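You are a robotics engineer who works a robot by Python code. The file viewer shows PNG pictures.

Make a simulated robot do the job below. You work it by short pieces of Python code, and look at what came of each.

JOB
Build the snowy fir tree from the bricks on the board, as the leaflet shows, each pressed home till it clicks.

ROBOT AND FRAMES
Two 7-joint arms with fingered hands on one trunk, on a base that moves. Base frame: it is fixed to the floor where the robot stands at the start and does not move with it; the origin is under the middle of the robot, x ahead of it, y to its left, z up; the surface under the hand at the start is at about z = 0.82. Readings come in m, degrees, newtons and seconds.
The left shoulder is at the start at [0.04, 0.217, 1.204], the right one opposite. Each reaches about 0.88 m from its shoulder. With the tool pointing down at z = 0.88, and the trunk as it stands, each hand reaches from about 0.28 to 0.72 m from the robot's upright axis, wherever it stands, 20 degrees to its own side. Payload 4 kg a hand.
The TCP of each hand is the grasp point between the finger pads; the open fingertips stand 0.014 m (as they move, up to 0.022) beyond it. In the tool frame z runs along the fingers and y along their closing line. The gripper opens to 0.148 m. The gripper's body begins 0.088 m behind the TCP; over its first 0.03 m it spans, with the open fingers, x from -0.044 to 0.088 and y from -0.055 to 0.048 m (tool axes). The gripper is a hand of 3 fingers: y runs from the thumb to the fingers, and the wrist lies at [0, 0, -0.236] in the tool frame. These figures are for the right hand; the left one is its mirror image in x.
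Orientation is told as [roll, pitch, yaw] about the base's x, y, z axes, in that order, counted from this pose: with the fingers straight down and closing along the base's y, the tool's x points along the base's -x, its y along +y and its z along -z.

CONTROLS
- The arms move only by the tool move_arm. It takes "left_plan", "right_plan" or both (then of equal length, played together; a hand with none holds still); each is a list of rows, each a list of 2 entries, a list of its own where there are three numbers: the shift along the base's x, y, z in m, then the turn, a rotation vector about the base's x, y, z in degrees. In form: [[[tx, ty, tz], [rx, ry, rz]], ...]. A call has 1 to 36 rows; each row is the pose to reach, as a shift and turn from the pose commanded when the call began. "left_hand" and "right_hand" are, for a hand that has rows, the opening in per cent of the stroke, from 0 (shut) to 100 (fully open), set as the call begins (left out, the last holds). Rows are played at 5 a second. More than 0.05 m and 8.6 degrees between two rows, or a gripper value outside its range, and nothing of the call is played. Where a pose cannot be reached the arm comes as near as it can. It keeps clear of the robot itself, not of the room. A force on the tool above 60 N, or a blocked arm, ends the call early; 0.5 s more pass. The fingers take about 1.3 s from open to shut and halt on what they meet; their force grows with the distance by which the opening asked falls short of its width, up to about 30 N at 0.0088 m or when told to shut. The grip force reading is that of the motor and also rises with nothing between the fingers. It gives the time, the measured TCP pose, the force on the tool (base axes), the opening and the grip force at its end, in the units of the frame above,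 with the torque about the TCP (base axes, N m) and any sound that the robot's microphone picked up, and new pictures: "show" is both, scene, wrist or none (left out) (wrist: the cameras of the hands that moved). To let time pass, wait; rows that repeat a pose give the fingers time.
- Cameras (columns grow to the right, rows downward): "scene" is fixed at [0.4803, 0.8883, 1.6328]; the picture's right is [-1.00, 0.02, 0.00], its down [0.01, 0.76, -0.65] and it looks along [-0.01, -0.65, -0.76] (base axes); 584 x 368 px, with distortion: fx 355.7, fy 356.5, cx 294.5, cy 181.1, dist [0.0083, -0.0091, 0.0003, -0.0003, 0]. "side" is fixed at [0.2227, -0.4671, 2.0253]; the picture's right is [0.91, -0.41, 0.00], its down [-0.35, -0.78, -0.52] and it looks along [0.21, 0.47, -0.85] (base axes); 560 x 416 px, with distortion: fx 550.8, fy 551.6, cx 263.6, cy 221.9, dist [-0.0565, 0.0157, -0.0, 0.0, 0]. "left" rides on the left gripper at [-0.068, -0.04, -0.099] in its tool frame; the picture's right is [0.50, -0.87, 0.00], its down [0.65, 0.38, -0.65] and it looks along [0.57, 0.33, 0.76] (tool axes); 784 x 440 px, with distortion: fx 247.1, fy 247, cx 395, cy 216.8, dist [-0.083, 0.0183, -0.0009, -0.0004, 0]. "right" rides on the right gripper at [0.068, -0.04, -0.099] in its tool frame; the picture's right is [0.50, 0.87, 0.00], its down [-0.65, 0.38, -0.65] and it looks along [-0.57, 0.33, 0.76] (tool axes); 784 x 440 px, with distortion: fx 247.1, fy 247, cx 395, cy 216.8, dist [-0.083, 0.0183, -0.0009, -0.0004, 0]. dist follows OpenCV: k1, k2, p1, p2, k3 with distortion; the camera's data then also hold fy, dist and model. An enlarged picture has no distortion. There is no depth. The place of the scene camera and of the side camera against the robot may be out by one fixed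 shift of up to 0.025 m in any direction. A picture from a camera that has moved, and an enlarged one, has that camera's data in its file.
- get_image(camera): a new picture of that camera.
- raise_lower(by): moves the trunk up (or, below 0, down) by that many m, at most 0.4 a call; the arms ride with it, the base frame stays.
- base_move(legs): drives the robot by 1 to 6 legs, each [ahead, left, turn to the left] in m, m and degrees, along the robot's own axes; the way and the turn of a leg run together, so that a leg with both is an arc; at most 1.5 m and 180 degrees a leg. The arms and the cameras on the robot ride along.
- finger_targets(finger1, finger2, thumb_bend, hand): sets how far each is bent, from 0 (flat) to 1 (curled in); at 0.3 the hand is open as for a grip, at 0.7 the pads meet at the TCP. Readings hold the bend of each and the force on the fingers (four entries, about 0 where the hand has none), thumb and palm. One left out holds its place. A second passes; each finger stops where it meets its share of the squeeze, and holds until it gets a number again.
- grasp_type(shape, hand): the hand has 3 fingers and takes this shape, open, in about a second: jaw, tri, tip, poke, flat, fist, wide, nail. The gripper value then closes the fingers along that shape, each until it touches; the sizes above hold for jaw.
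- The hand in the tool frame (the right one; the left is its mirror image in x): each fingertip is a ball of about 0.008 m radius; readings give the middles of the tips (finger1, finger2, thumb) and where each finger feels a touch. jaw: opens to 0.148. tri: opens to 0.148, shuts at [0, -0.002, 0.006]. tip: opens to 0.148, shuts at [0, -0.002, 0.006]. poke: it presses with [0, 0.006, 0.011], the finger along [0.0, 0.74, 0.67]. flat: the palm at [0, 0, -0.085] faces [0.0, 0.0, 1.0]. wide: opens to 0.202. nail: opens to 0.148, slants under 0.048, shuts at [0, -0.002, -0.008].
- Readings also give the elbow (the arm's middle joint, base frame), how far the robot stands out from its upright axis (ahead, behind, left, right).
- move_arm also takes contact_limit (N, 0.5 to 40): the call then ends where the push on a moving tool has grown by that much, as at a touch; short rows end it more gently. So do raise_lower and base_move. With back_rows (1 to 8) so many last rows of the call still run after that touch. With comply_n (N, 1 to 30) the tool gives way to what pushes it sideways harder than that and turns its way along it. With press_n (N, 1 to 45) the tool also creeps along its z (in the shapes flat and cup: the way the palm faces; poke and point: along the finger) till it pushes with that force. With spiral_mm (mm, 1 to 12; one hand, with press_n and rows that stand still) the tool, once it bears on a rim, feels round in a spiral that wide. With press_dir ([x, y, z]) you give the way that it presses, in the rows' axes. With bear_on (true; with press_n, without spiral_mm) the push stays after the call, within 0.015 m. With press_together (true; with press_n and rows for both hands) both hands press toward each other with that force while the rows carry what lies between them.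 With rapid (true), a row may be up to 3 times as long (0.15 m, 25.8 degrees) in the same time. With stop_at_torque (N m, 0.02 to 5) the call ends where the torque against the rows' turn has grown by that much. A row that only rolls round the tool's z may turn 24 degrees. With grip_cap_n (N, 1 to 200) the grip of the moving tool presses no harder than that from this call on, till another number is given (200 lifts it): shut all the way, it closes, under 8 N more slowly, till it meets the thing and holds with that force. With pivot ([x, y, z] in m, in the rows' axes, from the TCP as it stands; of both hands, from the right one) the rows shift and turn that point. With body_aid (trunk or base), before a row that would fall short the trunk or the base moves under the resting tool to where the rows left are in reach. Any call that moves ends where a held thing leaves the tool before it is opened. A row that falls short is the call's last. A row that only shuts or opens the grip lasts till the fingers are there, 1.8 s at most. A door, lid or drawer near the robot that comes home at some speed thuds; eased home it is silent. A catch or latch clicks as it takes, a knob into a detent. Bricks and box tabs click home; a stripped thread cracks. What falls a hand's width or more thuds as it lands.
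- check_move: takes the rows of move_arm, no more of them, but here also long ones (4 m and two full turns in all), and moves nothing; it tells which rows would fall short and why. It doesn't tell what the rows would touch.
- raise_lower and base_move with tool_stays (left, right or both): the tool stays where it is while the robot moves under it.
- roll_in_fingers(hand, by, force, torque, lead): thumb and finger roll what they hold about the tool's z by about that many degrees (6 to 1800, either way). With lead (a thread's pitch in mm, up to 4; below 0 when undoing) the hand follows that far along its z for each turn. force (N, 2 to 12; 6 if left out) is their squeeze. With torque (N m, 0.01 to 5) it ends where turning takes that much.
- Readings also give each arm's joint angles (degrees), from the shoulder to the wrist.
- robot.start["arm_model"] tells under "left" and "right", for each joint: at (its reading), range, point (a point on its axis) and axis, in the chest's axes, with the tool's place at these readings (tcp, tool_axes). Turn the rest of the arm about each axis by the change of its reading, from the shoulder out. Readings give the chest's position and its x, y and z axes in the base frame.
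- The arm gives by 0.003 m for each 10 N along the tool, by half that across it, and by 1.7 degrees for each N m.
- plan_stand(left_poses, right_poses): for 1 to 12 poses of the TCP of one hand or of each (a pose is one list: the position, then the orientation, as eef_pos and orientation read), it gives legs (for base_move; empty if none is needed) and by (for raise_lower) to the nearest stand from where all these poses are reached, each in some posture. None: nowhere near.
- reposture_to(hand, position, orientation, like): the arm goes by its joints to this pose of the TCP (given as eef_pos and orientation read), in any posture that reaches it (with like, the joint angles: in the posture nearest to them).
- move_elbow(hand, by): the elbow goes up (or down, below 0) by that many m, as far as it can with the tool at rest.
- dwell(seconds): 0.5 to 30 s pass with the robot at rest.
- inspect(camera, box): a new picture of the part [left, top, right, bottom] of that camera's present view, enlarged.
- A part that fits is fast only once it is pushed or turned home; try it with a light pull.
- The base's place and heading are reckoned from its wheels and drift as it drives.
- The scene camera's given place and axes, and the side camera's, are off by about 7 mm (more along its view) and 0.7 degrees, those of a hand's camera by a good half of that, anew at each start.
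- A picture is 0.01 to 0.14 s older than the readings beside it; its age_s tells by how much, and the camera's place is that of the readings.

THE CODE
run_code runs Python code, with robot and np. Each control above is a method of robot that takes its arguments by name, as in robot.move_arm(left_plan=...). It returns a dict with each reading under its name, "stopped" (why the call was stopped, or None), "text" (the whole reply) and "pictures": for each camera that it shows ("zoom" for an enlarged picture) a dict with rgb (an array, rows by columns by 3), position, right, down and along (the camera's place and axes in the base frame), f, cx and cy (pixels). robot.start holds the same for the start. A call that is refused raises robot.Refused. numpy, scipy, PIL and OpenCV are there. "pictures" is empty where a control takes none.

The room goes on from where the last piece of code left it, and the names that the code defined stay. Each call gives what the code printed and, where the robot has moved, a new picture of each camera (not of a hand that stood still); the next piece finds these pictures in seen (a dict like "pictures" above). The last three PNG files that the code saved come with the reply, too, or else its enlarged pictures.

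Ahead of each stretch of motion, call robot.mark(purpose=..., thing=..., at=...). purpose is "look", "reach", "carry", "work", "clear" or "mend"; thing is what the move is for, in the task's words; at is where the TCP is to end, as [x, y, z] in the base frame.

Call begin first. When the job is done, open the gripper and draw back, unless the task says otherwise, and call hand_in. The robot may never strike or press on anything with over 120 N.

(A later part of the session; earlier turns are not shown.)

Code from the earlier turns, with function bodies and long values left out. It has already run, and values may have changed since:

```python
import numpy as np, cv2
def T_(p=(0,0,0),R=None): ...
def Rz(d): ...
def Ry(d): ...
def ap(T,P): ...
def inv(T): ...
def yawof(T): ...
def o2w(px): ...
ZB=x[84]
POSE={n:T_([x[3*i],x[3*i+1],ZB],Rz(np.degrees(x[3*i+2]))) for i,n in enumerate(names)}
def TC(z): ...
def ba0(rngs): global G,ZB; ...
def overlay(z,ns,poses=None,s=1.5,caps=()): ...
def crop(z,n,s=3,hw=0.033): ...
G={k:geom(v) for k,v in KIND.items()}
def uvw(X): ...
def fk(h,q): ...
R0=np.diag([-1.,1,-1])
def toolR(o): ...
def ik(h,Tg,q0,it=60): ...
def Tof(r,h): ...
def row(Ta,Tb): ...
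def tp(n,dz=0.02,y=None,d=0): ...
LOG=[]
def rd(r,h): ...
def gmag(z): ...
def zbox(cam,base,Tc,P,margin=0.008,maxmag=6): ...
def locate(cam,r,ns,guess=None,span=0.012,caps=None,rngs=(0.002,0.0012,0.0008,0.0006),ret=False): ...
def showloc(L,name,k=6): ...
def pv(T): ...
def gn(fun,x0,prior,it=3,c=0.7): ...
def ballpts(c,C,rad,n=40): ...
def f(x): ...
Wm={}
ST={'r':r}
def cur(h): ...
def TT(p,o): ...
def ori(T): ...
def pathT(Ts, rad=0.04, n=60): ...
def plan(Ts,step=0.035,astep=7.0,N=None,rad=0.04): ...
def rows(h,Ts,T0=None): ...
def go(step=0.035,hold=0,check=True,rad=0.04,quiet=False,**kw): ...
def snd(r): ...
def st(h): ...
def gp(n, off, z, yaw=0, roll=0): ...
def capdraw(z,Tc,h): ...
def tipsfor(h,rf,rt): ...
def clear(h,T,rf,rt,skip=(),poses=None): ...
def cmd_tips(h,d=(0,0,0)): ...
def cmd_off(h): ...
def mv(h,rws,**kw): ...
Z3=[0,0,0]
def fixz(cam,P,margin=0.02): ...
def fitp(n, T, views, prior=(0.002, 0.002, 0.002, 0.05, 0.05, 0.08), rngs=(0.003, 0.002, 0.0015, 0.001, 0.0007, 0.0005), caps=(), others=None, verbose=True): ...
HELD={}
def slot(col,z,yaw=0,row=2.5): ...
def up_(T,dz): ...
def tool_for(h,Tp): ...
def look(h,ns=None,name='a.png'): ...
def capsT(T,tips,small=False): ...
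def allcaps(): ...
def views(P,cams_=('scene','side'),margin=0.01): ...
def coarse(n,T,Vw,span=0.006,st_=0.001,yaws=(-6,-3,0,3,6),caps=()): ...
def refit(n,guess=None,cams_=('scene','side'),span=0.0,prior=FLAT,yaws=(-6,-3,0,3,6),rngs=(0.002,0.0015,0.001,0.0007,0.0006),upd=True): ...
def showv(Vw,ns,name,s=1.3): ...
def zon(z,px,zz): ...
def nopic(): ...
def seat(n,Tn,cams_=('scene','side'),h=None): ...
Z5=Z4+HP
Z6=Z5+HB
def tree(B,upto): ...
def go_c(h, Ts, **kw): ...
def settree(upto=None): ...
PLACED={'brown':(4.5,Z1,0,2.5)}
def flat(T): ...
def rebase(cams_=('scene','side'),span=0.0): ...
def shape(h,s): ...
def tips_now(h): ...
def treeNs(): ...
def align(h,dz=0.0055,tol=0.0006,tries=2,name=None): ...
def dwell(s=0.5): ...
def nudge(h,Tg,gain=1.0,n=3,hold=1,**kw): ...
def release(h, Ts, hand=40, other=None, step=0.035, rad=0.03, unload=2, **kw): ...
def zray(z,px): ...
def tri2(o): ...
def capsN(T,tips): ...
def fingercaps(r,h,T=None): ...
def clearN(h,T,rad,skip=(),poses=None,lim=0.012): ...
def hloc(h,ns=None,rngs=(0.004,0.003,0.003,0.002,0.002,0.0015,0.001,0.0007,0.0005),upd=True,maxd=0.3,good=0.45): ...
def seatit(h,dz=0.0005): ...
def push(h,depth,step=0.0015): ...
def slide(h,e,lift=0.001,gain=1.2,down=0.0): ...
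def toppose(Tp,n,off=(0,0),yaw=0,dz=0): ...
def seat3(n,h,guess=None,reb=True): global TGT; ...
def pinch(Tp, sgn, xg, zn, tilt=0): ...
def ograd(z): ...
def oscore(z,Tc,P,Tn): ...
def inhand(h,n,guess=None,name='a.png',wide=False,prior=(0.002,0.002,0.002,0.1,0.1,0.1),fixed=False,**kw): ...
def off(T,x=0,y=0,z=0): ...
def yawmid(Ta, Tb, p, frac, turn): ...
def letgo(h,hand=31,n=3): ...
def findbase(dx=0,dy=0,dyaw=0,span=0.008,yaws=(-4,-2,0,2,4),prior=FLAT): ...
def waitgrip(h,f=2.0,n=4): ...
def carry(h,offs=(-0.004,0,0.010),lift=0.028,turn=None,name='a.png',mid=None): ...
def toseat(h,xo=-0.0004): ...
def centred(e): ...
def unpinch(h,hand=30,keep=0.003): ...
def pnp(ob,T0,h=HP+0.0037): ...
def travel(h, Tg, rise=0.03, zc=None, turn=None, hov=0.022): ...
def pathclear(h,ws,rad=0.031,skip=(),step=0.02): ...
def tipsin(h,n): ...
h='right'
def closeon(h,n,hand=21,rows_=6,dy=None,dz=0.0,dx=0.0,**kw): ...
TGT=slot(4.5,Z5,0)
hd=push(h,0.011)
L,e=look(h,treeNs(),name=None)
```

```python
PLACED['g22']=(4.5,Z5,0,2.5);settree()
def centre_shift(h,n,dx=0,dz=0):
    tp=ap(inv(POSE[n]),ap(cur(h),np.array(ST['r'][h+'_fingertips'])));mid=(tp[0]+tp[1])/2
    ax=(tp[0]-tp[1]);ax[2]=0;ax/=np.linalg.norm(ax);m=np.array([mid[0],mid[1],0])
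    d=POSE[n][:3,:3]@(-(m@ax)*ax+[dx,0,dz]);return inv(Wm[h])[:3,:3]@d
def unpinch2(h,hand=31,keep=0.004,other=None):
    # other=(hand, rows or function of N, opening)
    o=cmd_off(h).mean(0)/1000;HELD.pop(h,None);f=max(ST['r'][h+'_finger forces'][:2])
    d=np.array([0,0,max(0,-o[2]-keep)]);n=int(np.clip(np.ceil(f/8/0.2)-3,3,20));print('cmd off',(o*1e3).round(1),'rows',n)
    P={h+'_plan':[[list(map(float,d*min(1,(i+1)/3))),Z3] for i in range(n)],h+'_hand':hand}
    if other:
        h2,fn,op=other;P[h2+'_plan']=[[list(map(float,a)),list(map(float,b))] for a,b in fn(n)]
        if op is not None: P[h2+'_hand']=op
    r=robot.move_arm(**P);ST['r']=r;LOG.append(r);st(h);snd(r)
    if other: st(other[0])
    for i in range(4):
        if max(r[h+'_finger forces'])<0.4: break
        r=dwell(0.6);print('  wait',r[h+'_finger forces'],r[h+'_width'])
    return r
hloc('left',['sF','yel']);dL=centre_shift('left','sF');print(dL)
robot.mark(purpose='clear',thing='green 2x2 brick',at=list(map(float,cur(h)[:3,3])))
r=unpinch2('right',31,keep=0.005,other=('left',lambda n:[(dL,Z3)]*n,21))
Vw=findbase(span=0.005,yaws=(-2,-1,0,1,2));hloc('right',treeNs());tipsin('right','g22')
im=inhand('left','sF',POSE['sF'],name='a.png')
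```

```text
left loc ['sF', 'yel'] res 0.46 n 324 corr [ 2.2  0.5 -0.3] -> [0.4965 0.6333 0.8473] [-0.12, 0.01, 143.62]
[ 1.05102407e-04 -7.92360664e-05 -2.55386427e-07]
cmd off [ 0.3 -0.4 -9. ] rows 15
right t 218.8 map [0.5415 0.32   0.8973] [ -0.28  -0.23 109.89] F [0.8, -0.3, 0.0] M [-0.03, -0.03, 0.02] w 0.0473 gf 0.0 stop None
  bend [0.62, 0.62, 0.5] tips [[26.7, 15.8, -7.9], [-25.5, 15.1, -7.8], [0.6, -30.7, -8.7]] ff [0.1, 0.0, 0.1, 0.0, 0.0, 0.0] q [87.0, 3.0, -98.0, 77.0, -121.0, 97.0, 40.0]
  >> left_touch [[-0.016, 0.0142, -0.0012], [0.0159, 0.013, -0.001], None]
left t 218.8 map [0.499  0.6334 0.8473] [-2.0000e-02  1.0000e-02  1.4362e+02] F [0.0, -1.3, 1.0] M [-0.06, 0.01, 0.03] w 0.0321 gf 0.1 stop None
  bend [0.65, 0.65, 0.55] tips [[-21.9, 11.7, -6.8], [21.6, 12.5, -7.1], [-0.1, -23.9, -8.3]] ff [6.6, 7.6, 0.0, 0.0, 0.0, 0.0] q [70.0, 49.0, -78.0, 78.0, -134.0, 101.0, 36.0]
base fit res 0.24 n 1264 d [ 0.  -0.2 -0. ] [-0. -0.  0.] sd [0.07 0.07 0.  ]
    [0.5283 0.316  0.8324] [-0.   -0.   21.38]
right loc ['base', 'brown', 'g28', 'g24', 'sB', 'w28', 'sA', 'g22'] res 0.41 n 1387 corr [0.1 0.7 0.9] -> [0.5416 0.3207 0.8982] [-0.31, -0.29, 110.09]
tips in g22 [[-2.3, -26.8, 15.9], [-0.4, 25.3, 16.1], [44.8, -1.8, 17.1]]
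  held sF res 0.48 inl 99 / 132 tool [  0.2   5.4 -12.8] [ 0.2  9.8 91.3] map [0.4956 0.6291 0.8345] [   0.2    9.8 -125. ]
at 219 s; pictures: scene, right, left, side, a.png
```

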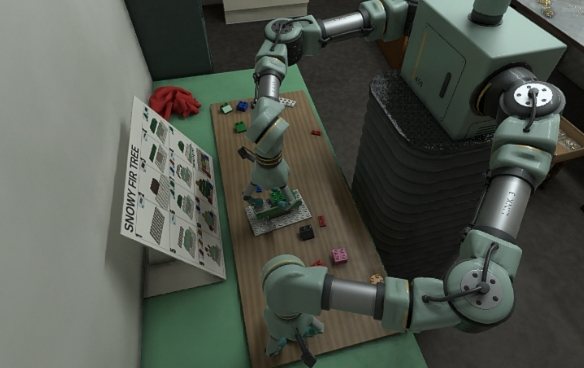

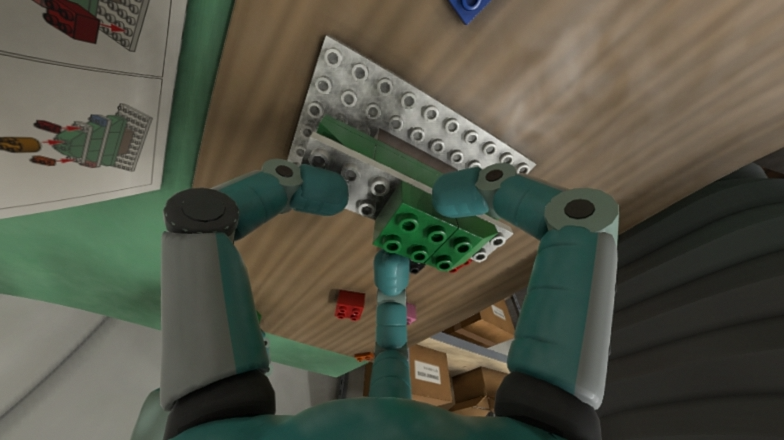

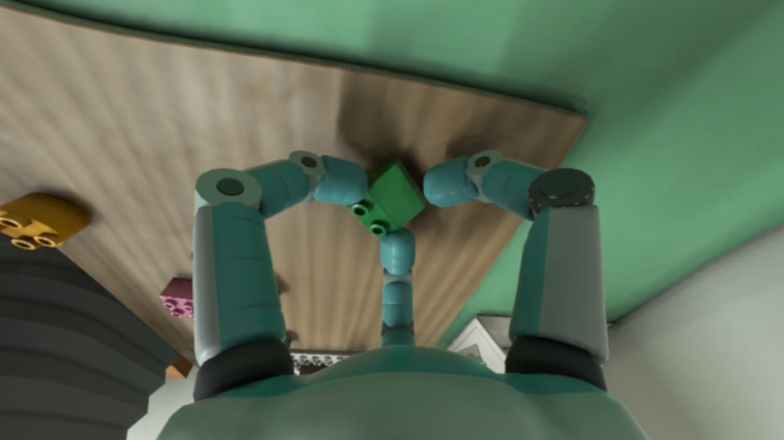

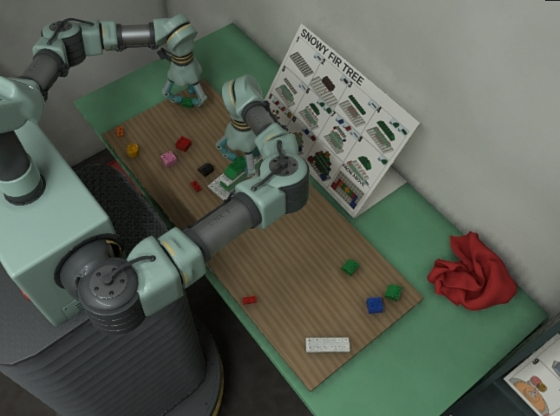

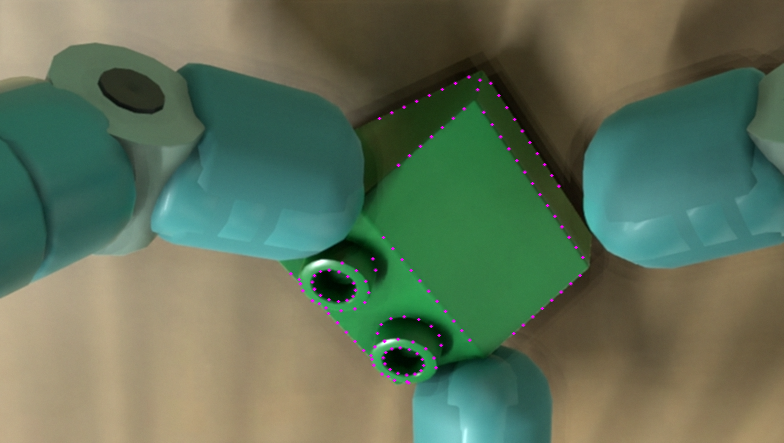

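```python
print(G['b12']['a'],G['b12']['b'],G['b12']['h'],G['b12']['studs'],G['w26']['a'],G['w26']['b'])
for n in ['b12','rL','rR','o12','w26']: print(n,POSE[n][:3,3].round(4),round(yawof(POSE[n]),1))
P2={k:POSE[k] for k in treeNs()};P2['sF']=slot(6.5,Z5,180)
P3=dict(P2);P3['w26']=slot(4.5,Z6)
for nm,P in (('no w26',P2),('w26',P3)):
    for hh,Tp in (('right',slot(8,Z5,180)),('left',slot(1,Z5,0))):
        for rad in (0.026,0.031):
            T=pinch(Tp,1,0,0.003);print(nm,hh,rad,ori(T),clearN(hh,T,rad,poses=P))
for n,hh in (('b12','right'),('rL','left')):
    for sg in (1,-1):
        T=pinch(POSE[n],sg,0,0.003);print(n,sg,ori(T),clearN(hh,T,0.031,[n],poses={**POSE,**P3}))
for yw in (0,180):
    T=gp('w26',(0,0.0075*(1 if yw==0 else -1)),ZB+0.0012,yaw=yw);print('w26',ori(T),clearN('right',T,0.033,['w26']))
nopic()
```

```text
0.0077443933946358436 0.015744393394635844 0.005892461738237323 [[ 0.    -0.008]
 [ 0.     0.008]] 0.04774439339463584 0.015744393394635844
b12 [0.585  0.2257 0.8324] 5.3
rL [0.4097 0.3446 0.8324] 9.1
rR [ 0.4082 -0.006   0.8324] -104.2
o12 [0.281  0.6077 0.8324] -15.4
w26 [ 0.5231 -0.1761  0.8324] -23.8
no w26 right 0.026 [ -0.     0.   111.38] [('sB', 10.0, 3), ('w28', 3.3, 0), ('sF', 2.7, 3)]
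no w26 right 0.031 [ -0.     0.   111.38] [('sB', 11.9, 3), ('w28', 7.0, 3), ('sF', 4.3, 3)]
no w26 left 0.026 [  0.    -0.   -68.62] [('sE', 10.0, 0), ('w28', 3.3, 0), ('sA', 2.7, 0)]
no w26 left 0.031 [  0.    -0.   -68.62] [('sE', 11.9, 3), ('w28', 7.0, 3), ('sA', 4.3, 3)]
w26 right 0.026 [ -0.     0.   111.38] [('sB', 10.0, 3), ('w28', 3.3, 0), ('sF', 2.7, 3), ('w26', 5.8, 3)]
w26 right 0.031 [ -0.     0.   111.38] [('sB', 11.9, 3), ('w28', 7.0, 3), ('sF', 4.3, 3), ('w26', 7.1, 3)]
w26 left 0.026 [  0.    -0.   -68.62] [('sE', 10.0, 0), ('w28', 3.3, 0), ('sA', 2.7, 0), ('w26', 5.8, 0)]
w26 left 0.031 [  0.    -0.   -68.62] [('sE', 11.9, 3), ('w28', 7.0, 3), ('sA', 4.3, 3), ('w26', 7.1, 0)]
b12 1 [  0.     0.   -84.71] [('base', 7.0, 1), ('w26', 3.9, 10), ('g22', 10.1, 10), ('sA', 10.7, 10)]
b12 -1 [-0.   -0.   95.29] [('base', 0.6, 4)]
rL 1 [ -0.     0.   -80.91] [('base', 8.4, 1), ('black', 5.5, 4)]
rL -1 [ 0.   -0.   99.09] [('base', 0.0, 7), ('black', 7.2, 6)]
w26 [  0.     0.   -23.78] []
w26 [  0.     0.   156.22] []
at 219 s; pictures: n.png
```

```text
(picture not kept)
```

```python
TG=gp('w26',(0,-0.0075),ZB+0.0012,yaw=180)
ws=travel('right',TG,rise=0.032,hov=0.016);pathclear('right',ws,skip=('w26',))
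robot.mark(purpose='reach',thing='white 2x6 plate',at=list(map(float,TG[:3,3])))
pr_=rows('right',plan([cur('right')]+ws,0.04,rad=0.02));N=len(pr_)
pl_=[[[0,0,-0.0022*min(1,(i+1)/3)],Z3] for i in range(N)]
c=robot.check_move(right_plan=pr_,left_plan=pl_);print(c['text'][:100],N)
if c['text'].startswith('every row'):
    r=robot.move_arm(right_plan=pr_,left_plan=pl_);ST['r']=r;LOG.append(r);st('left');st('right');snd(r)
    rebase()
    hloc('left',['yel','r22','pink']+treeNs(),maxd=0.4,upd=False)
    im=inhand('left','sF',cur('left')@HELD['left'][1]@T_([0,0,0],Ry(-6)),name='a.png',wide=True)
```

```text
[0.542 0.321 0.909] 110 [('g22', 5.4, 3), ('sA', 11.5, 0)]
every row is in reach
left fingertips at the last pose, as now bent (base frame): [[0.473, 0.636, 0. 16
left t 223.6 map [0.4988 0.6318 0.8456] [-2.2000e-01 -9.0000e-02  1.4372e+02] F [0.7, 2.7, 4.5] M [-0.04, 0.07, -0.05] w 0.0323 gf 0.1 stop None
  bend [0.65, 0.65, 0.55] tips [[-21.6, 12.4, -8.6], [21.2, 12.4, -7.5], [-0.1, -23.9, -8.3]] ff [18.1, 17.1, 0.1, 0.0, 0.0, 0.0] q [70.0, 49.0, -78.0, 77.0, -133.0, 101.0, 35.0]
right t 223.6 map [ 0.5211 -0.1816  0.8507] [-0.0000e+00  2.0000e-02  1.5609e+02] F [-0.7, 0.0, 0.5] M [-0.02, -0.02, -0.01] w 0.047 gf 0.2 stop None
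  bend [0.62, 0.62, 0.5] tips [[26.8, 15.4, -8.0], [-25.5, 15.1, -7.8], [0.6, -30.7, -8.7]] ff [0.0, 0.0, 0.0, 0.0, 0.0, 0.0] q [92.0, 78.0, -115.0, 116.0, -124.0, 81.0, -34.0]
  >> left_touch [[-0.0164, 0.0143, 0.0002], [0.0155, 0.0147, -0.0013], None]
base fit res 0.27 n 1694 d [-0.  -0.1 -0. ] [-0. -0. -0.] sd [0.06 0.06 0.  ]
    [0.5283 0.3159 0.8324] [-0.   -0.   21.38]
left loc ['yel', 'pink'] res 0.48 n 260 corr [-0.6  1.8  1.8] -> [0.4982 0.6335 0.8474] [-0.2, -0.06, 143.65]
  held sF res 0.25 inl 115 / 128 tool [  0.3   5.9 -12.6] [-0.   7.4 90.2] map [0.4951 0.6273 0.833 ] [-1.000e-01  7.700e+00 -1.261e+02]
at 224 s; pictures: scene, right, side, a.png
```

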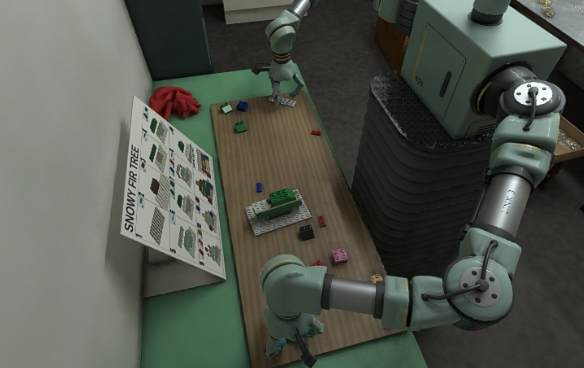

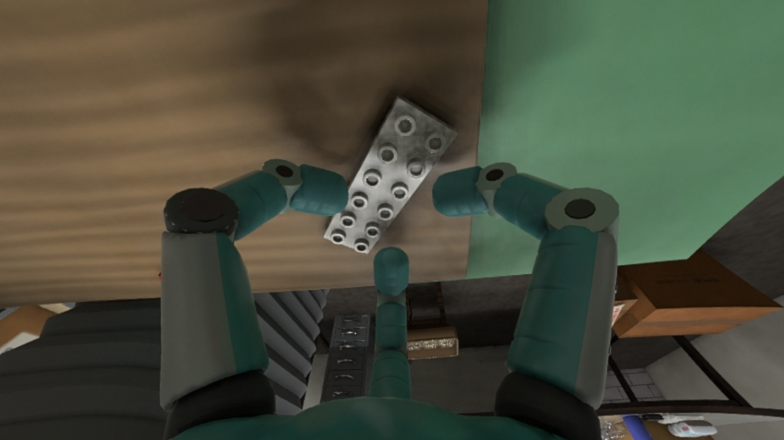

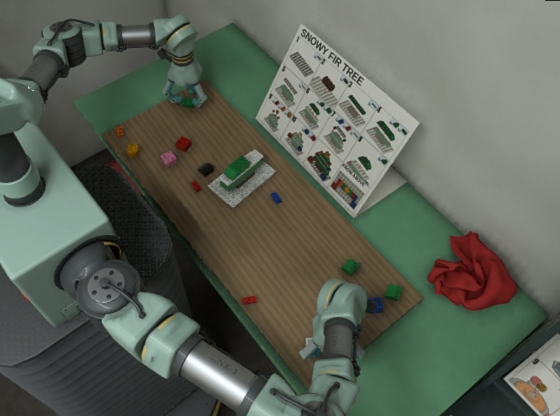

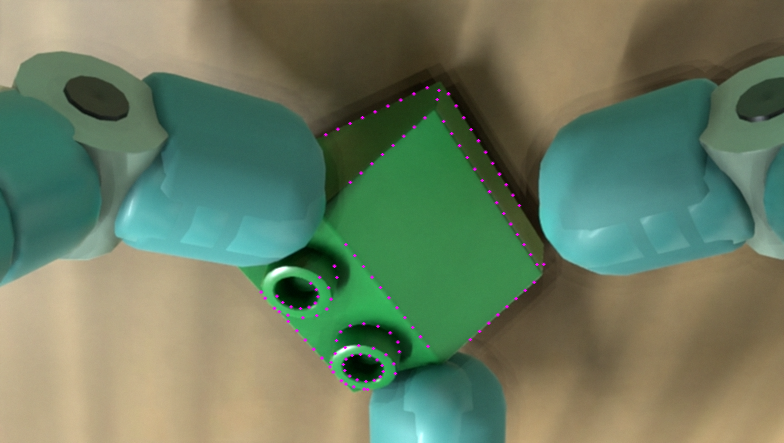

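```python
h='left'
TGT=slot(6.5,Z5,180)
robot.mark(purpose='carry',thing='green slope brick',at=list(map(float,tool_for(h,TGT)[:3,3])))
Th=tool_for(h,off(TGT,-0.006,0,0.010));print(ori(Th),clearN(h,Th,0.026,['sF']),clearN(h,tool_for(h,TGT),0.026,['sF']))
L,e=carry(h,offs=(-0.006,0,0.010),lift=0.024)
```

```text
[7.440e+00 6.000e-02 1.112e+02] [] [('w28', 6.7, 6), ('g22', 5.4, 0)]
at seat [7.440e+00 6.000e-02 1.112e+02] [('w28', 8.3, 6), ('g22', 5.9, 0)]
left t 228.1 map [0.5722 0.333  0.9106] [  7.46   0.28 111.22] F [0.5, 0.4, -1.0] M [-0.03, 0.02, 0.03] w 0.0324 gf 0.1 stop None
  bend [0.66, 0.65, 0.55] tips [[-21.6, 12.4, -8.6], [21.2, 12.4, -7.5], [-0.1, -23.9, -8.3]] ff [25.3, 25.4, 0.1, 0.1, 0.0, 0.0] q [81.0, 16.0, -84.0, 73.0, -130.0, 114.0, 26.0]
  err ([1.4, 0.8, -1.1], [-0.2, -0.06, 0.02])
  >> left_touch [[-0.0148, 0.0134, -0.0004], [0.0162, 0.0134, -0.0013], None]
left loc ['base', 'brown', 'g28', 'sB', 'w28', 'sA', 'g22'] res 0.43 n 1072 corr [-2.   0.5  0.2] -> [0.5701 0.3335 0.9108] [7.48, 0.4, 111.06]
  held sF res 0.37 inl 90 / 131 tool [  0.2   5.7 -12.2] [-1.1  6.6 90. ] map [0.5634 0.331  0.8995] [  -0.7   -0.9 -159. ]
  vs target ([-6.2, -1.2, 9.5], [-0.7, -0.86, -0.36])
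at 228 s; pictures: scene, left, side, a.png
```

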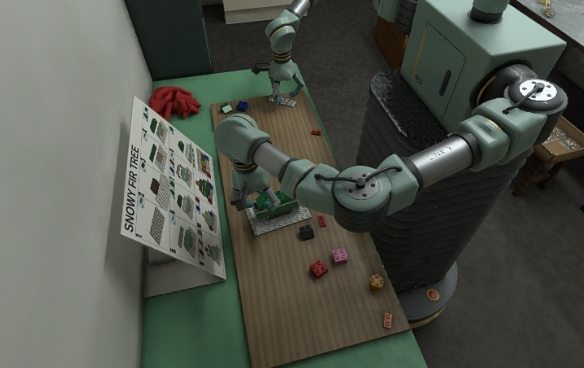

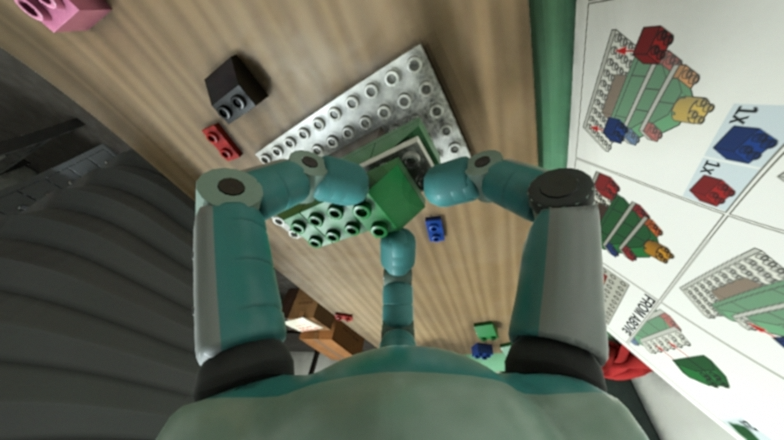

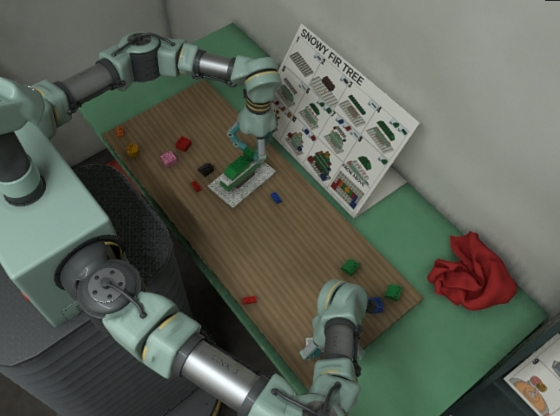

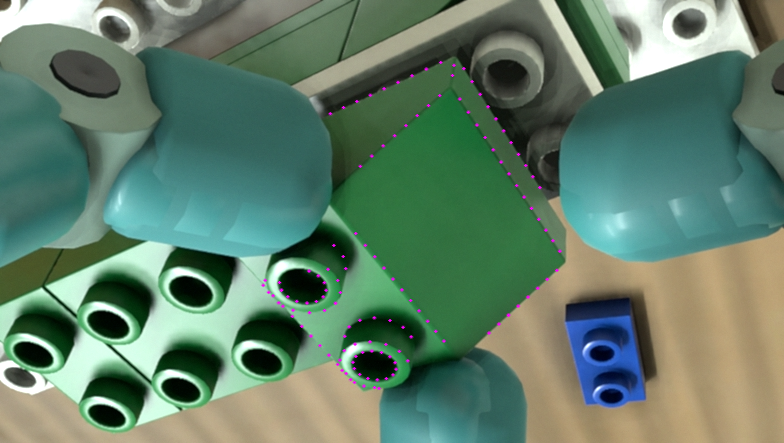

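```python
Vw,T=refit('sF',cams_=('scene','side','left'),prior=(0.001,0.001,0.001,0.05,0.05,0.05),rngs=(0.001,0.0007,0.0005,0.0004),upd=False)
print(pv(inv(TGT)@T));POSE['sF']=T;showv(Vw,['sF'],'a.png')
```

```text
sF fit res 0.32 n 344 d [ 0.   0.1 -0.1] [-0.2  0.2 -0.1] sd [0.08 0.11 0.12]
    [0.5634 0.3309 0.8994] [  -0.94   -0.7  -159.07]
([-6.2, -1.2, 9.5], [-0.94, -0.7, -0.45])
at 228 s; pictures: none, as the robot has not moved
```

```python
import os;print(os.getcwd());showv(Vw,['sF'],'b.png',1.0)
```

```text
/workdir/runs/start0
at 228 s; pictures: b.png
```

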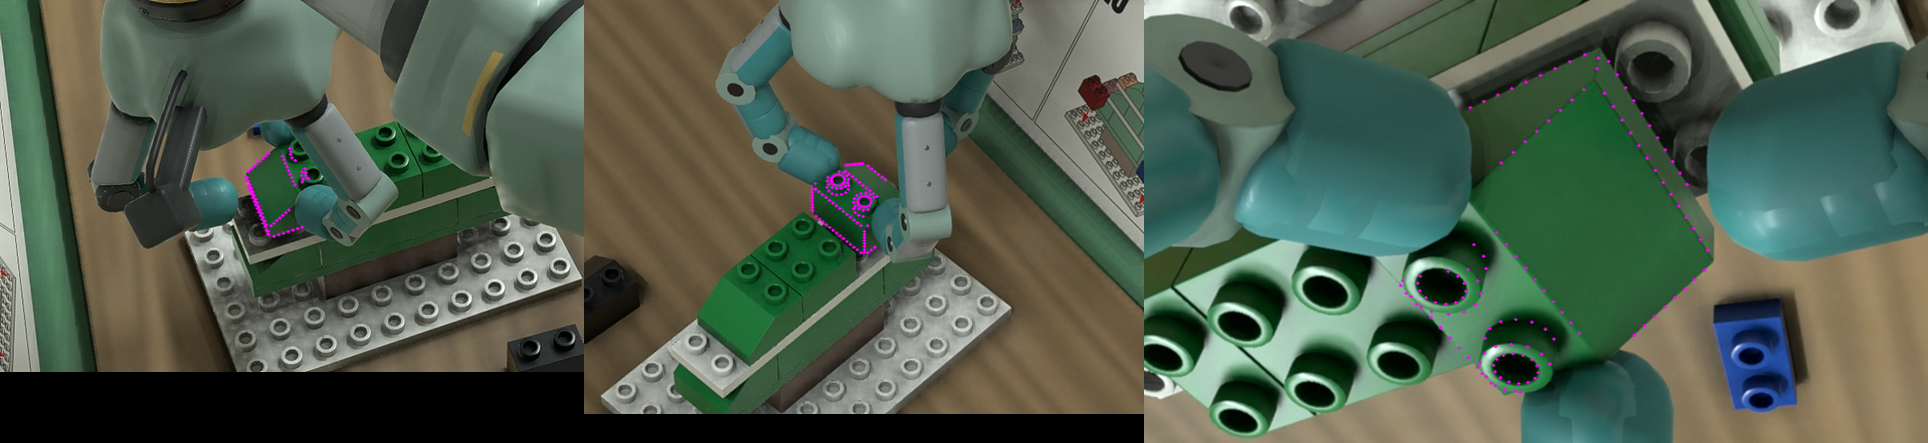

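```python
e=toseat(h,xo=-0.0005);print(centred(e));nopic()
```

```text
nudge [-5.1 -3.1 -3.6] [-0.34 -1.05  0.36] F [-0.2, 0.5, -0.4] ff [27.6, 27.6, 0.0, 0.0, 0.1, 0.0] None None
left loc ['base', 'brown', 'g28', 'sB', 'w28', 'sA', 'g22'] res 0.42 n 1107 corr [ 0.1 -1.2  0.8] -> [0.5651 0.3301 0.9077] [6.51, 0.74, 111.56]
  held sF res 0.33 inl 98 / 132 tool [  0.4   5.7 -12.2] [-1.2  6.5 90. ] map [0.5584 0.3277 0.8962] [  -0.5    0.  -158.4]
  vs target ([-0.4, 0.0, 6.3], [-0.49, 0.02, 0.21])
nudge [-0.4 -0.  -4.8] [-0.47 -0.15 -0.21] F [1.3, 0.4, 4.5] ff [29.8, 29.8, 0.1, 0.0, 0.0, 0.0] None None
left loc ['base', 'brown', 'g28', 'sB', 'w28', 'sA', 'g22'] res 0.46 n 1115 corr [ 0.4  0.6 -0.4] -> [0.5643 0.3304 0.9046] [6.58, 1.7, 110.99]
  held sF res 0.32 inl 96 / 129 tool [  0.4   5.5 -11.8] [-1.1  7.9 89.8] map [0.558  0.328  0.8934] [   0.6    1.3 -159.1]
  vs target ([-0.1, -0.4, 3.5], [0.57, 1.34, -0.53])
True
at 231 s; pictures: scene, left, side, n.png
```

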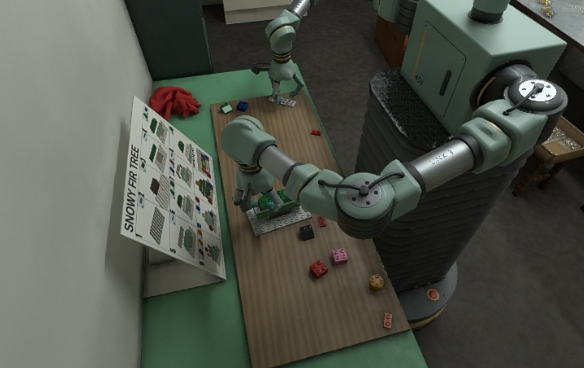

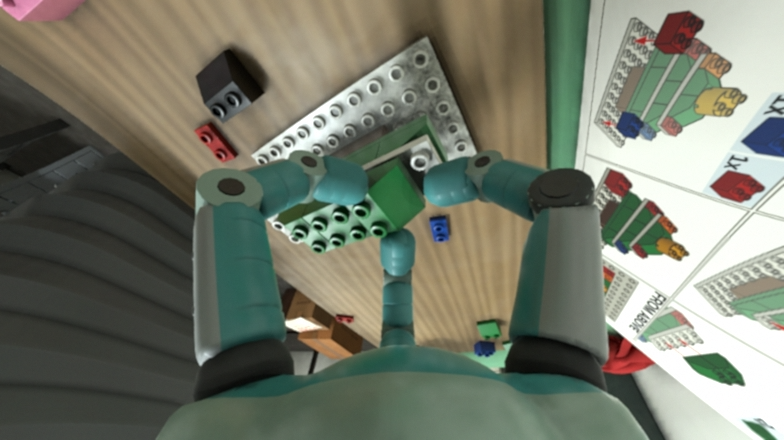

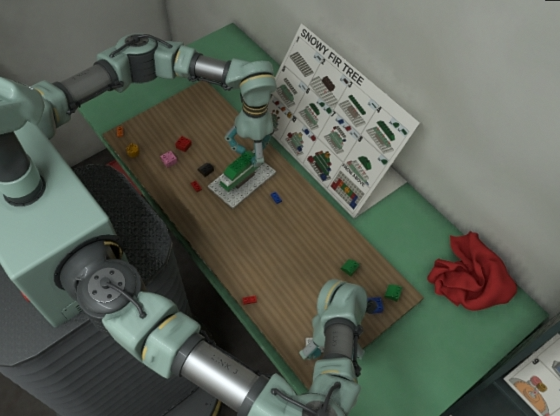

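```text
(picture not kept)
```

```python
robot.mark(purpose='work',thing='green slope brick',at=list(map(float,tool_for(h,TGT)[:3,3])))
hd=push(h,0.012);print(hd)
L,e=look(h,treeNs(),name='a.png')
```

```text
left t 232.5 map [0.5641 0.3298 0.9004] [  6.78   1.5  111.19] F [0.1, 1.1, 16.7] M [-0.06, 0.25, -0.03] w 0.0334 gf 0.0 stop None
  bend [0.66, 0.66, 0.55] tips [[-22.0, 11.8, -9.1], [21.2, 12.4, -7.5], [-0.1, -23.9, -8.3]] ff [35.9, 34.9, 0.0, 0.0, 0.0, 0.1] q [79.0, 16.0, -84.0, 76.0, -131.0, 112.0, 28.0]
  >> left_touch [[-0.0155, 0.0138, -0.002], [0.0161, 0.0142, -0.0006], None]
None
left loc ['base', 'brown', 'g28', 'sB', 'w28', 'sA', 'g22'] res 0.46 n 1102 corr [0.5 0.3 0.2] -> [0.5646 0.33   0.9006] [6.77, 1.62, 111.13]
  held sF res 0.56 inl 86 / 135 tool [  1.    5.5 -10.4] [-2.2  7.9 90.1] map [0.5581 0.3283 0.8908] [  -0.6    1.1 -158.7]
  vs target ([-0.3, -0.6, 0.9], [-0.58, 1.13, -0.08])
at 233 s; pictures: scene, left, side, a.png
```

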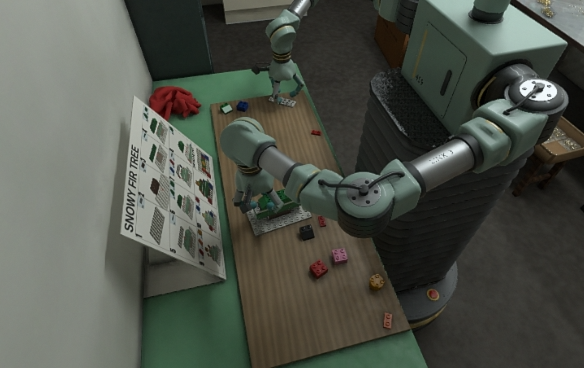

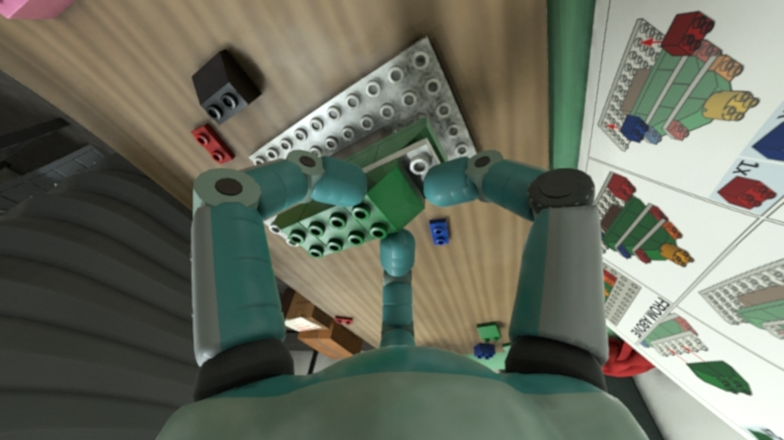

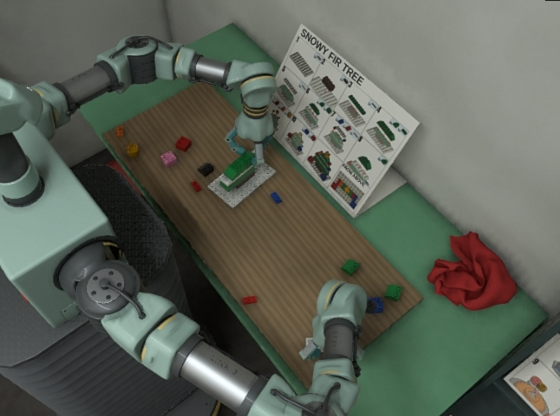

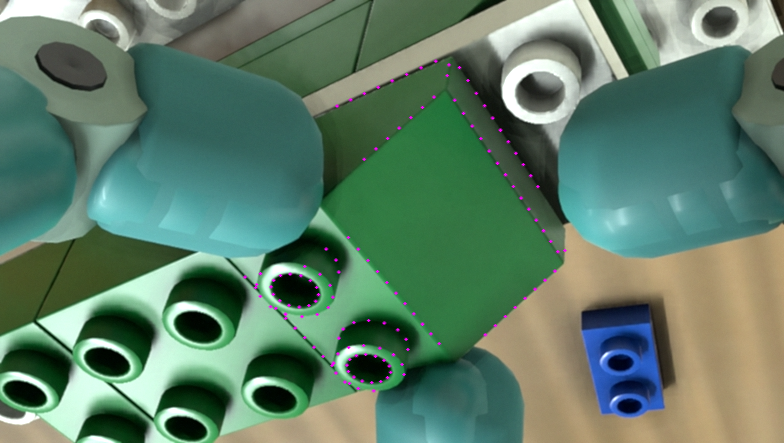

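```python
ax=inv(Wm[h])[:3,:3]@TGT[:3,1]
r=mv(h,[([0,0,-0.0045*k],ax*(-1.5*k)) for k in (0.33,0.67,1.0)])
L,e=look(h,treeNs(),name='b.png')
```

```text
left t 233.7 map [0.5659 0.3297 0.8953] [  8.27   1.72 111.23] F [2.3, 0.4, 18.2] M [0.02, 0.22, 0.0] w 0.0347 gf 0.1 stop None
  bend [0.65, 0.66, 0.55] tips [[-23.0, 12.8, -8.2], [22.1, 13.2, -10.2], [-0.1, -23.9, -8.3]] ff [34.4, 34.0, 0.0, 0.1, 0.0, 0.1] q [78.0, 16.0, -84.0, 73.0, -130.0, 112.0, 27.0]
  >> left_touch [[-0.0172, 0.0149, -0.0021], [0.0141, 0.0146, -0.0028], None]
  >> heard click
left loc ['base', 'brown', 'g28', 'sB', 'w28', 'sA', 'g22'] res 0.43 n 1039 corr [-0.1 -0.2  0.7] -> [0.5658 0.3296 0.896 ] [8.27, 1.64, 111.16]
  held sF res 0.45 inl 103 / 148 tool [ 1.6  6.9 -6.7] [-2.1  8.  90.1] map [0.558  0.3281 0.8903] [  -0.5   -0.2 -158.7]
  vs target ([-0.2, -0.5, 0.3], [-0.47, -0.23, -0.09])
at 234 s; pictures: scene, left, side, b.png
```

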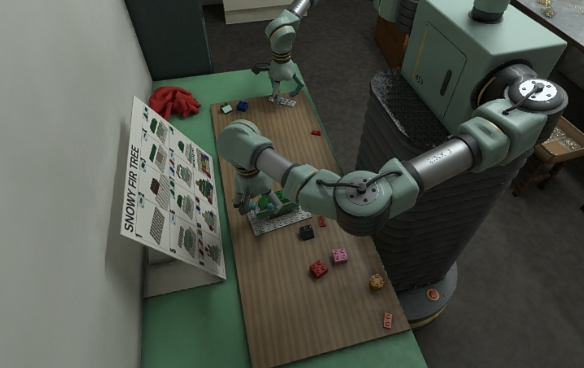

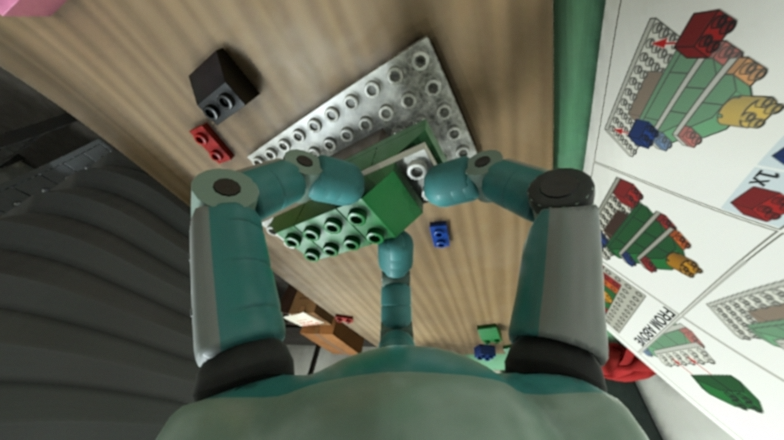

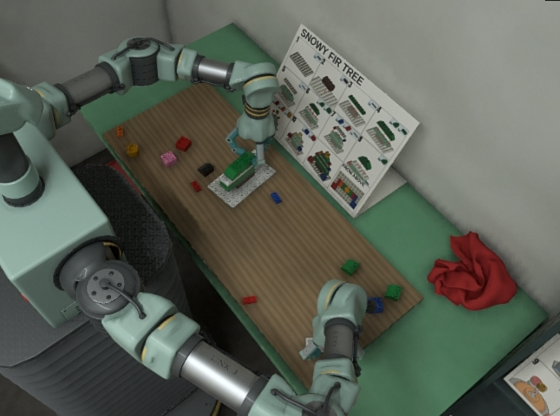

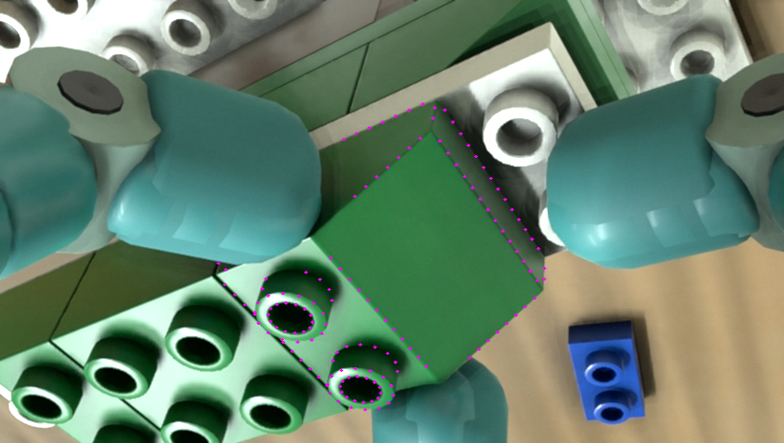

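```python
PLACED['sF']=(6.5,Z5,180,2.5);settree()
hloc('right',['w26','b22','sC','sD','rR']);refit('w26',cams_=('scene','side','right'));hloc('right',['w26','rR'])
TG=gp('w26',(0,-0.0075),ZB+0.0012,yaw=180);print(pv(inv(TG)@cur('right')))
def descend(h,Tg,n):
    a,b=rows(h,[Tg])[0];a=np.array(a);b=np.array(b);m=min(n,8)
    out=[]
    for i in range(n):
        k=min(1,(i+1)/m);kx=min(1,(i+1)/(m*0.5));kz=0.5-0.5*np.cos(np.pi*k)
        out.append((np.array([a[0]*kx,a[1]*kx,a[2]*kz]),b*kx))
    return out
robot.mark(purpose='clear',thing='green slope brick',at=list(map(float,cur('left')[:3,3])))
r=unpinch2('left',31,keep=0.002,other=('right',lambda n:descend('right',TG,n),33))
Vw=findbase(span=0.005,yaws=(-2,-1,0,1,2));hloc('left',treeNs());tipsin('left','sF')
hloc('right',['w26','rR']);tipsin('right','w26');print(pv(inv(TG)@cur('right')));nopic()
```

```text
right loc ['w26'] res 0.25 n 546 corr [-2.2 -0.3 -0.9] -> [ 0.5202 -0.1832  0.8501] [0.0, -0.09, 156.09]
w26 fit res 0.26 n 940 d [ 0. -0.  0.] [ 0. -0.  0.] sd [0.05 0.05 0.  ]
    [ 0.5231 -0.1761  0.8324] [  0.    -0.   -23.76]
right loc ['w26'] res 0.27 n 538 corr [-0. -0. -0.] -> [ 0.5201 -0.1832  0.8501] [0.01, -0.09, 156.1]
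([0.1, 0.2, -16.5], [-0.01, -0.09, 0.14])
cmd off [-1.3  0.2 -8.8] rows 19
left t 238.2 map [0.5652 0.3299 0.8939] [  7.97   1.44 111.16] F [0.3, 0.2, 0.0] M [0.03, -0.02, 0.0] w 0.0453 gf 0.1 stop None
  bend [0.64, 0.63, 0.5] tips [[-24.1, 14.2, -9.7], [24.9, 15.7, -8.1], [0.3, -31.2, -8.9]] ff [0.0, 0.1, 0.1, 0.0, 0.0, 0.1] q [78.0, 16.0, -84.0, 74.0, -130.0, 112.0, 28.0]
right t 238.2 map [ 0.5193 -0.1838  0.8332] [ 1.000e-02 -9.000e-02  1.561e+02] F [-0.3, -0.2, 0.0] M [0.02, 0.05, 0.01] w 0.0494 gf 0.1 stop None
  bend [0.61, 0.6, 0.49] tips [[26.8, 15.7, -7.0], [-28.0, 15.9, -7.3], [0.1, -31.9, -8.8]] ff [0.1, 0.1, 0.1, 0.0, 0.0, 0.0] q [89.0, 76.0, -116.0, 114.0, -124.0, 78.0, -33.0]
base fit res 0.21 n 1533 d [-0.6 -0.2 -0. ] [-0.  -0.  -0.4] sd [0.06 0.06 0.  ]
    [0.5268 0.3152 0.8324] [-0.   -0.   19.94]
left loc ['base', 'brown', 'g28', 'sB', 'w28', 'sA', 'g22', 'sF'] res 0.5 n 1230 corr [-0.6 -0.1 -0.6] -> [0.5646 0.3298 0.8933] [8.07, 1.47, 111.2]
tips in sF [[4.8, -24.9, 14.3], [5.4, 24.1, 14.2], [-40.6, -1.3, 7.7]]
right loc ['w26', 'rR'] res 0.25 n 589 corr [ 1.2  0.9 -0.2] -> [ 0.5205 -0.1828  0.833 ] [0.01, -0.1, 156.11]
tips in w26 [[27.1, -23.0, 7.6], [-27.7, -23.0, 8.0], [0.5, 24.7, 9.4]]
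([0.3, -0.3, 0.6], [-0.01, -0.1, 0.13])
at 238 s; pictures: scene, right, left, side, n.png
```

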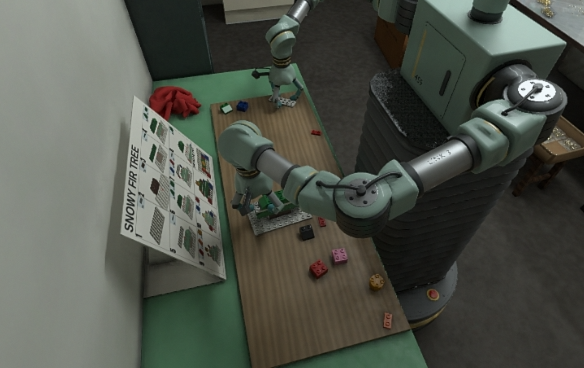

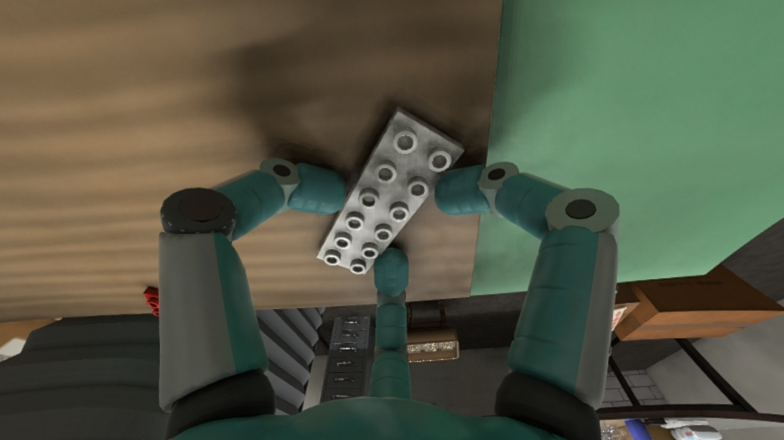

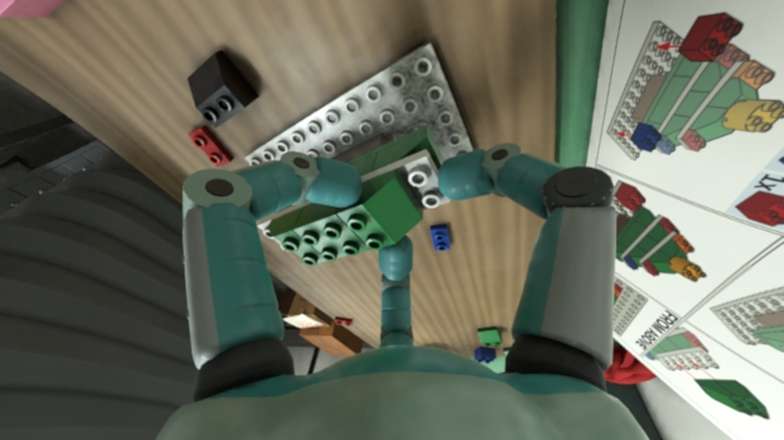

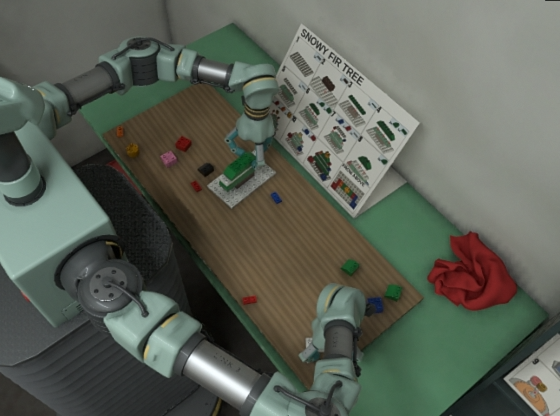

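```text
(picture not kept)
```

```python
h='left'
refit('rL');refit('black');refit('b12')
TG=pinch(POSE['rL'],1,-0.0025,0.0035);print(ori(TG),TG[:3,3],clearN(h,TG,0.031,['rL']),clearN(h,TG,0.033,['rL']))
T0=cur(h);Th=up_(TG,0.02);tu=ori(Th)[2]-ori(T0)[2]
def lvl(T): return T_(T[:3,3],Rz(ori(T)[2])@R0)
T1=lvl(up_(T0,0.036))
ws=[up_(T0,0.018),T1,yawmid(T1,Th,[0.49,0.345,0.935],0.45,tu),yawmid(T1,Th,[0.415,0.348,0.90],0.88,tu),Th]
pathclear(h,ws,0.032,step=0.02)
pl=plan([T0]+ws,0.035,rad=0.02);print(len(pl),robot.check_move(left_plan=rows(h,pl))['text']);nopic()
```

```text
rL fit res 0.14 n 249 d [-0.  -0.1 -0. ] [ 0. -0.  0.] sd [0.12 0.16 0.  ]
    [0.4096 0.3445 0.8324] [ 0.   -0.    9.11]
black fit res 0.23 n 376 d [ 0.1 -0.  -0. ] [-0.  0. -0.] sd [0.12 0.13 0.  ]
    [0.4518 0.3838 0.8324] [ -0.     0.   -72.84]
b12 fit res 0.14 n 139 d [-0.  0.  0.] [ 0. -0.  0.] sd [0.16 0.2  0.  ]
    [0.585  0.2257 0.8324] [ 0.   -0.    5.31]
[  0.     0.   -80.89] [0.39364834 0.34191957 0.83485617] [('base', 9.9, 1), ('black', 8.0, 4)] [('base', 8.8, 1), ('black', 7.5, 4)]
   [0.565 0.33  0.904] 111 [('w28', 11.0, 6), ('g22', 8.1, 0), ('sF', 4.4, 3)]
   [0.431 0.347 0.908] -40 [('sA', 11.8, 1)]
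   [0.426 0.347 0.905] -46 [('sA', 7.4, 1)]
   [0.422 0.347 0.901] -53 [('sA', 3.1, 1)]
   [0.415 0.347 0.895] -60 [('w28', 7.9, 1), ('sA', 2.1, 1)]
   [0.407 0.346 0.883] -67 [('w28', 2.1, 1), ('sA', 9.5, 2), ('sE', 5.2, 1)]
   [0.401 0.344 0.869] -73 [('w28', 8.1, 1), ('sE', 9.5, 1)]
32 left hand would fall short: row 30, 31, 32 (row 30: joint 5, 7 at its end (1 is at the shoulder); short by 0.002 m and 39.0 degrees; another posture of the arm reaches the last pose; with body_aid the robot looks for a place from which the rows are in reach)
left fingertips at the last pose, as now bent (base frame): [[0.409, 0.321, 0.865], [0.402, 0.369, 0.864], [0.36, 0.338, 0.864]]
at 238 s; pictures: scene, side, n.png
```

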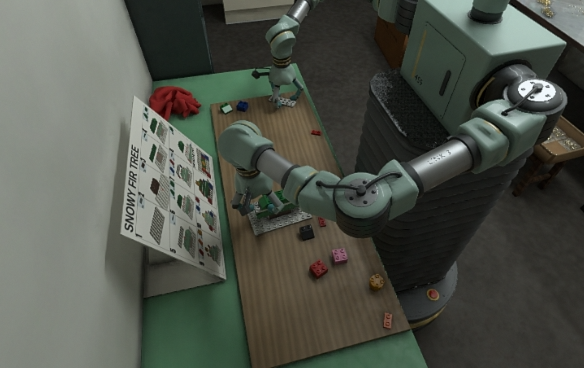

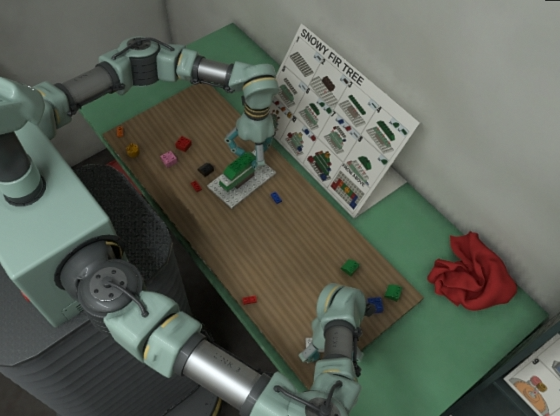

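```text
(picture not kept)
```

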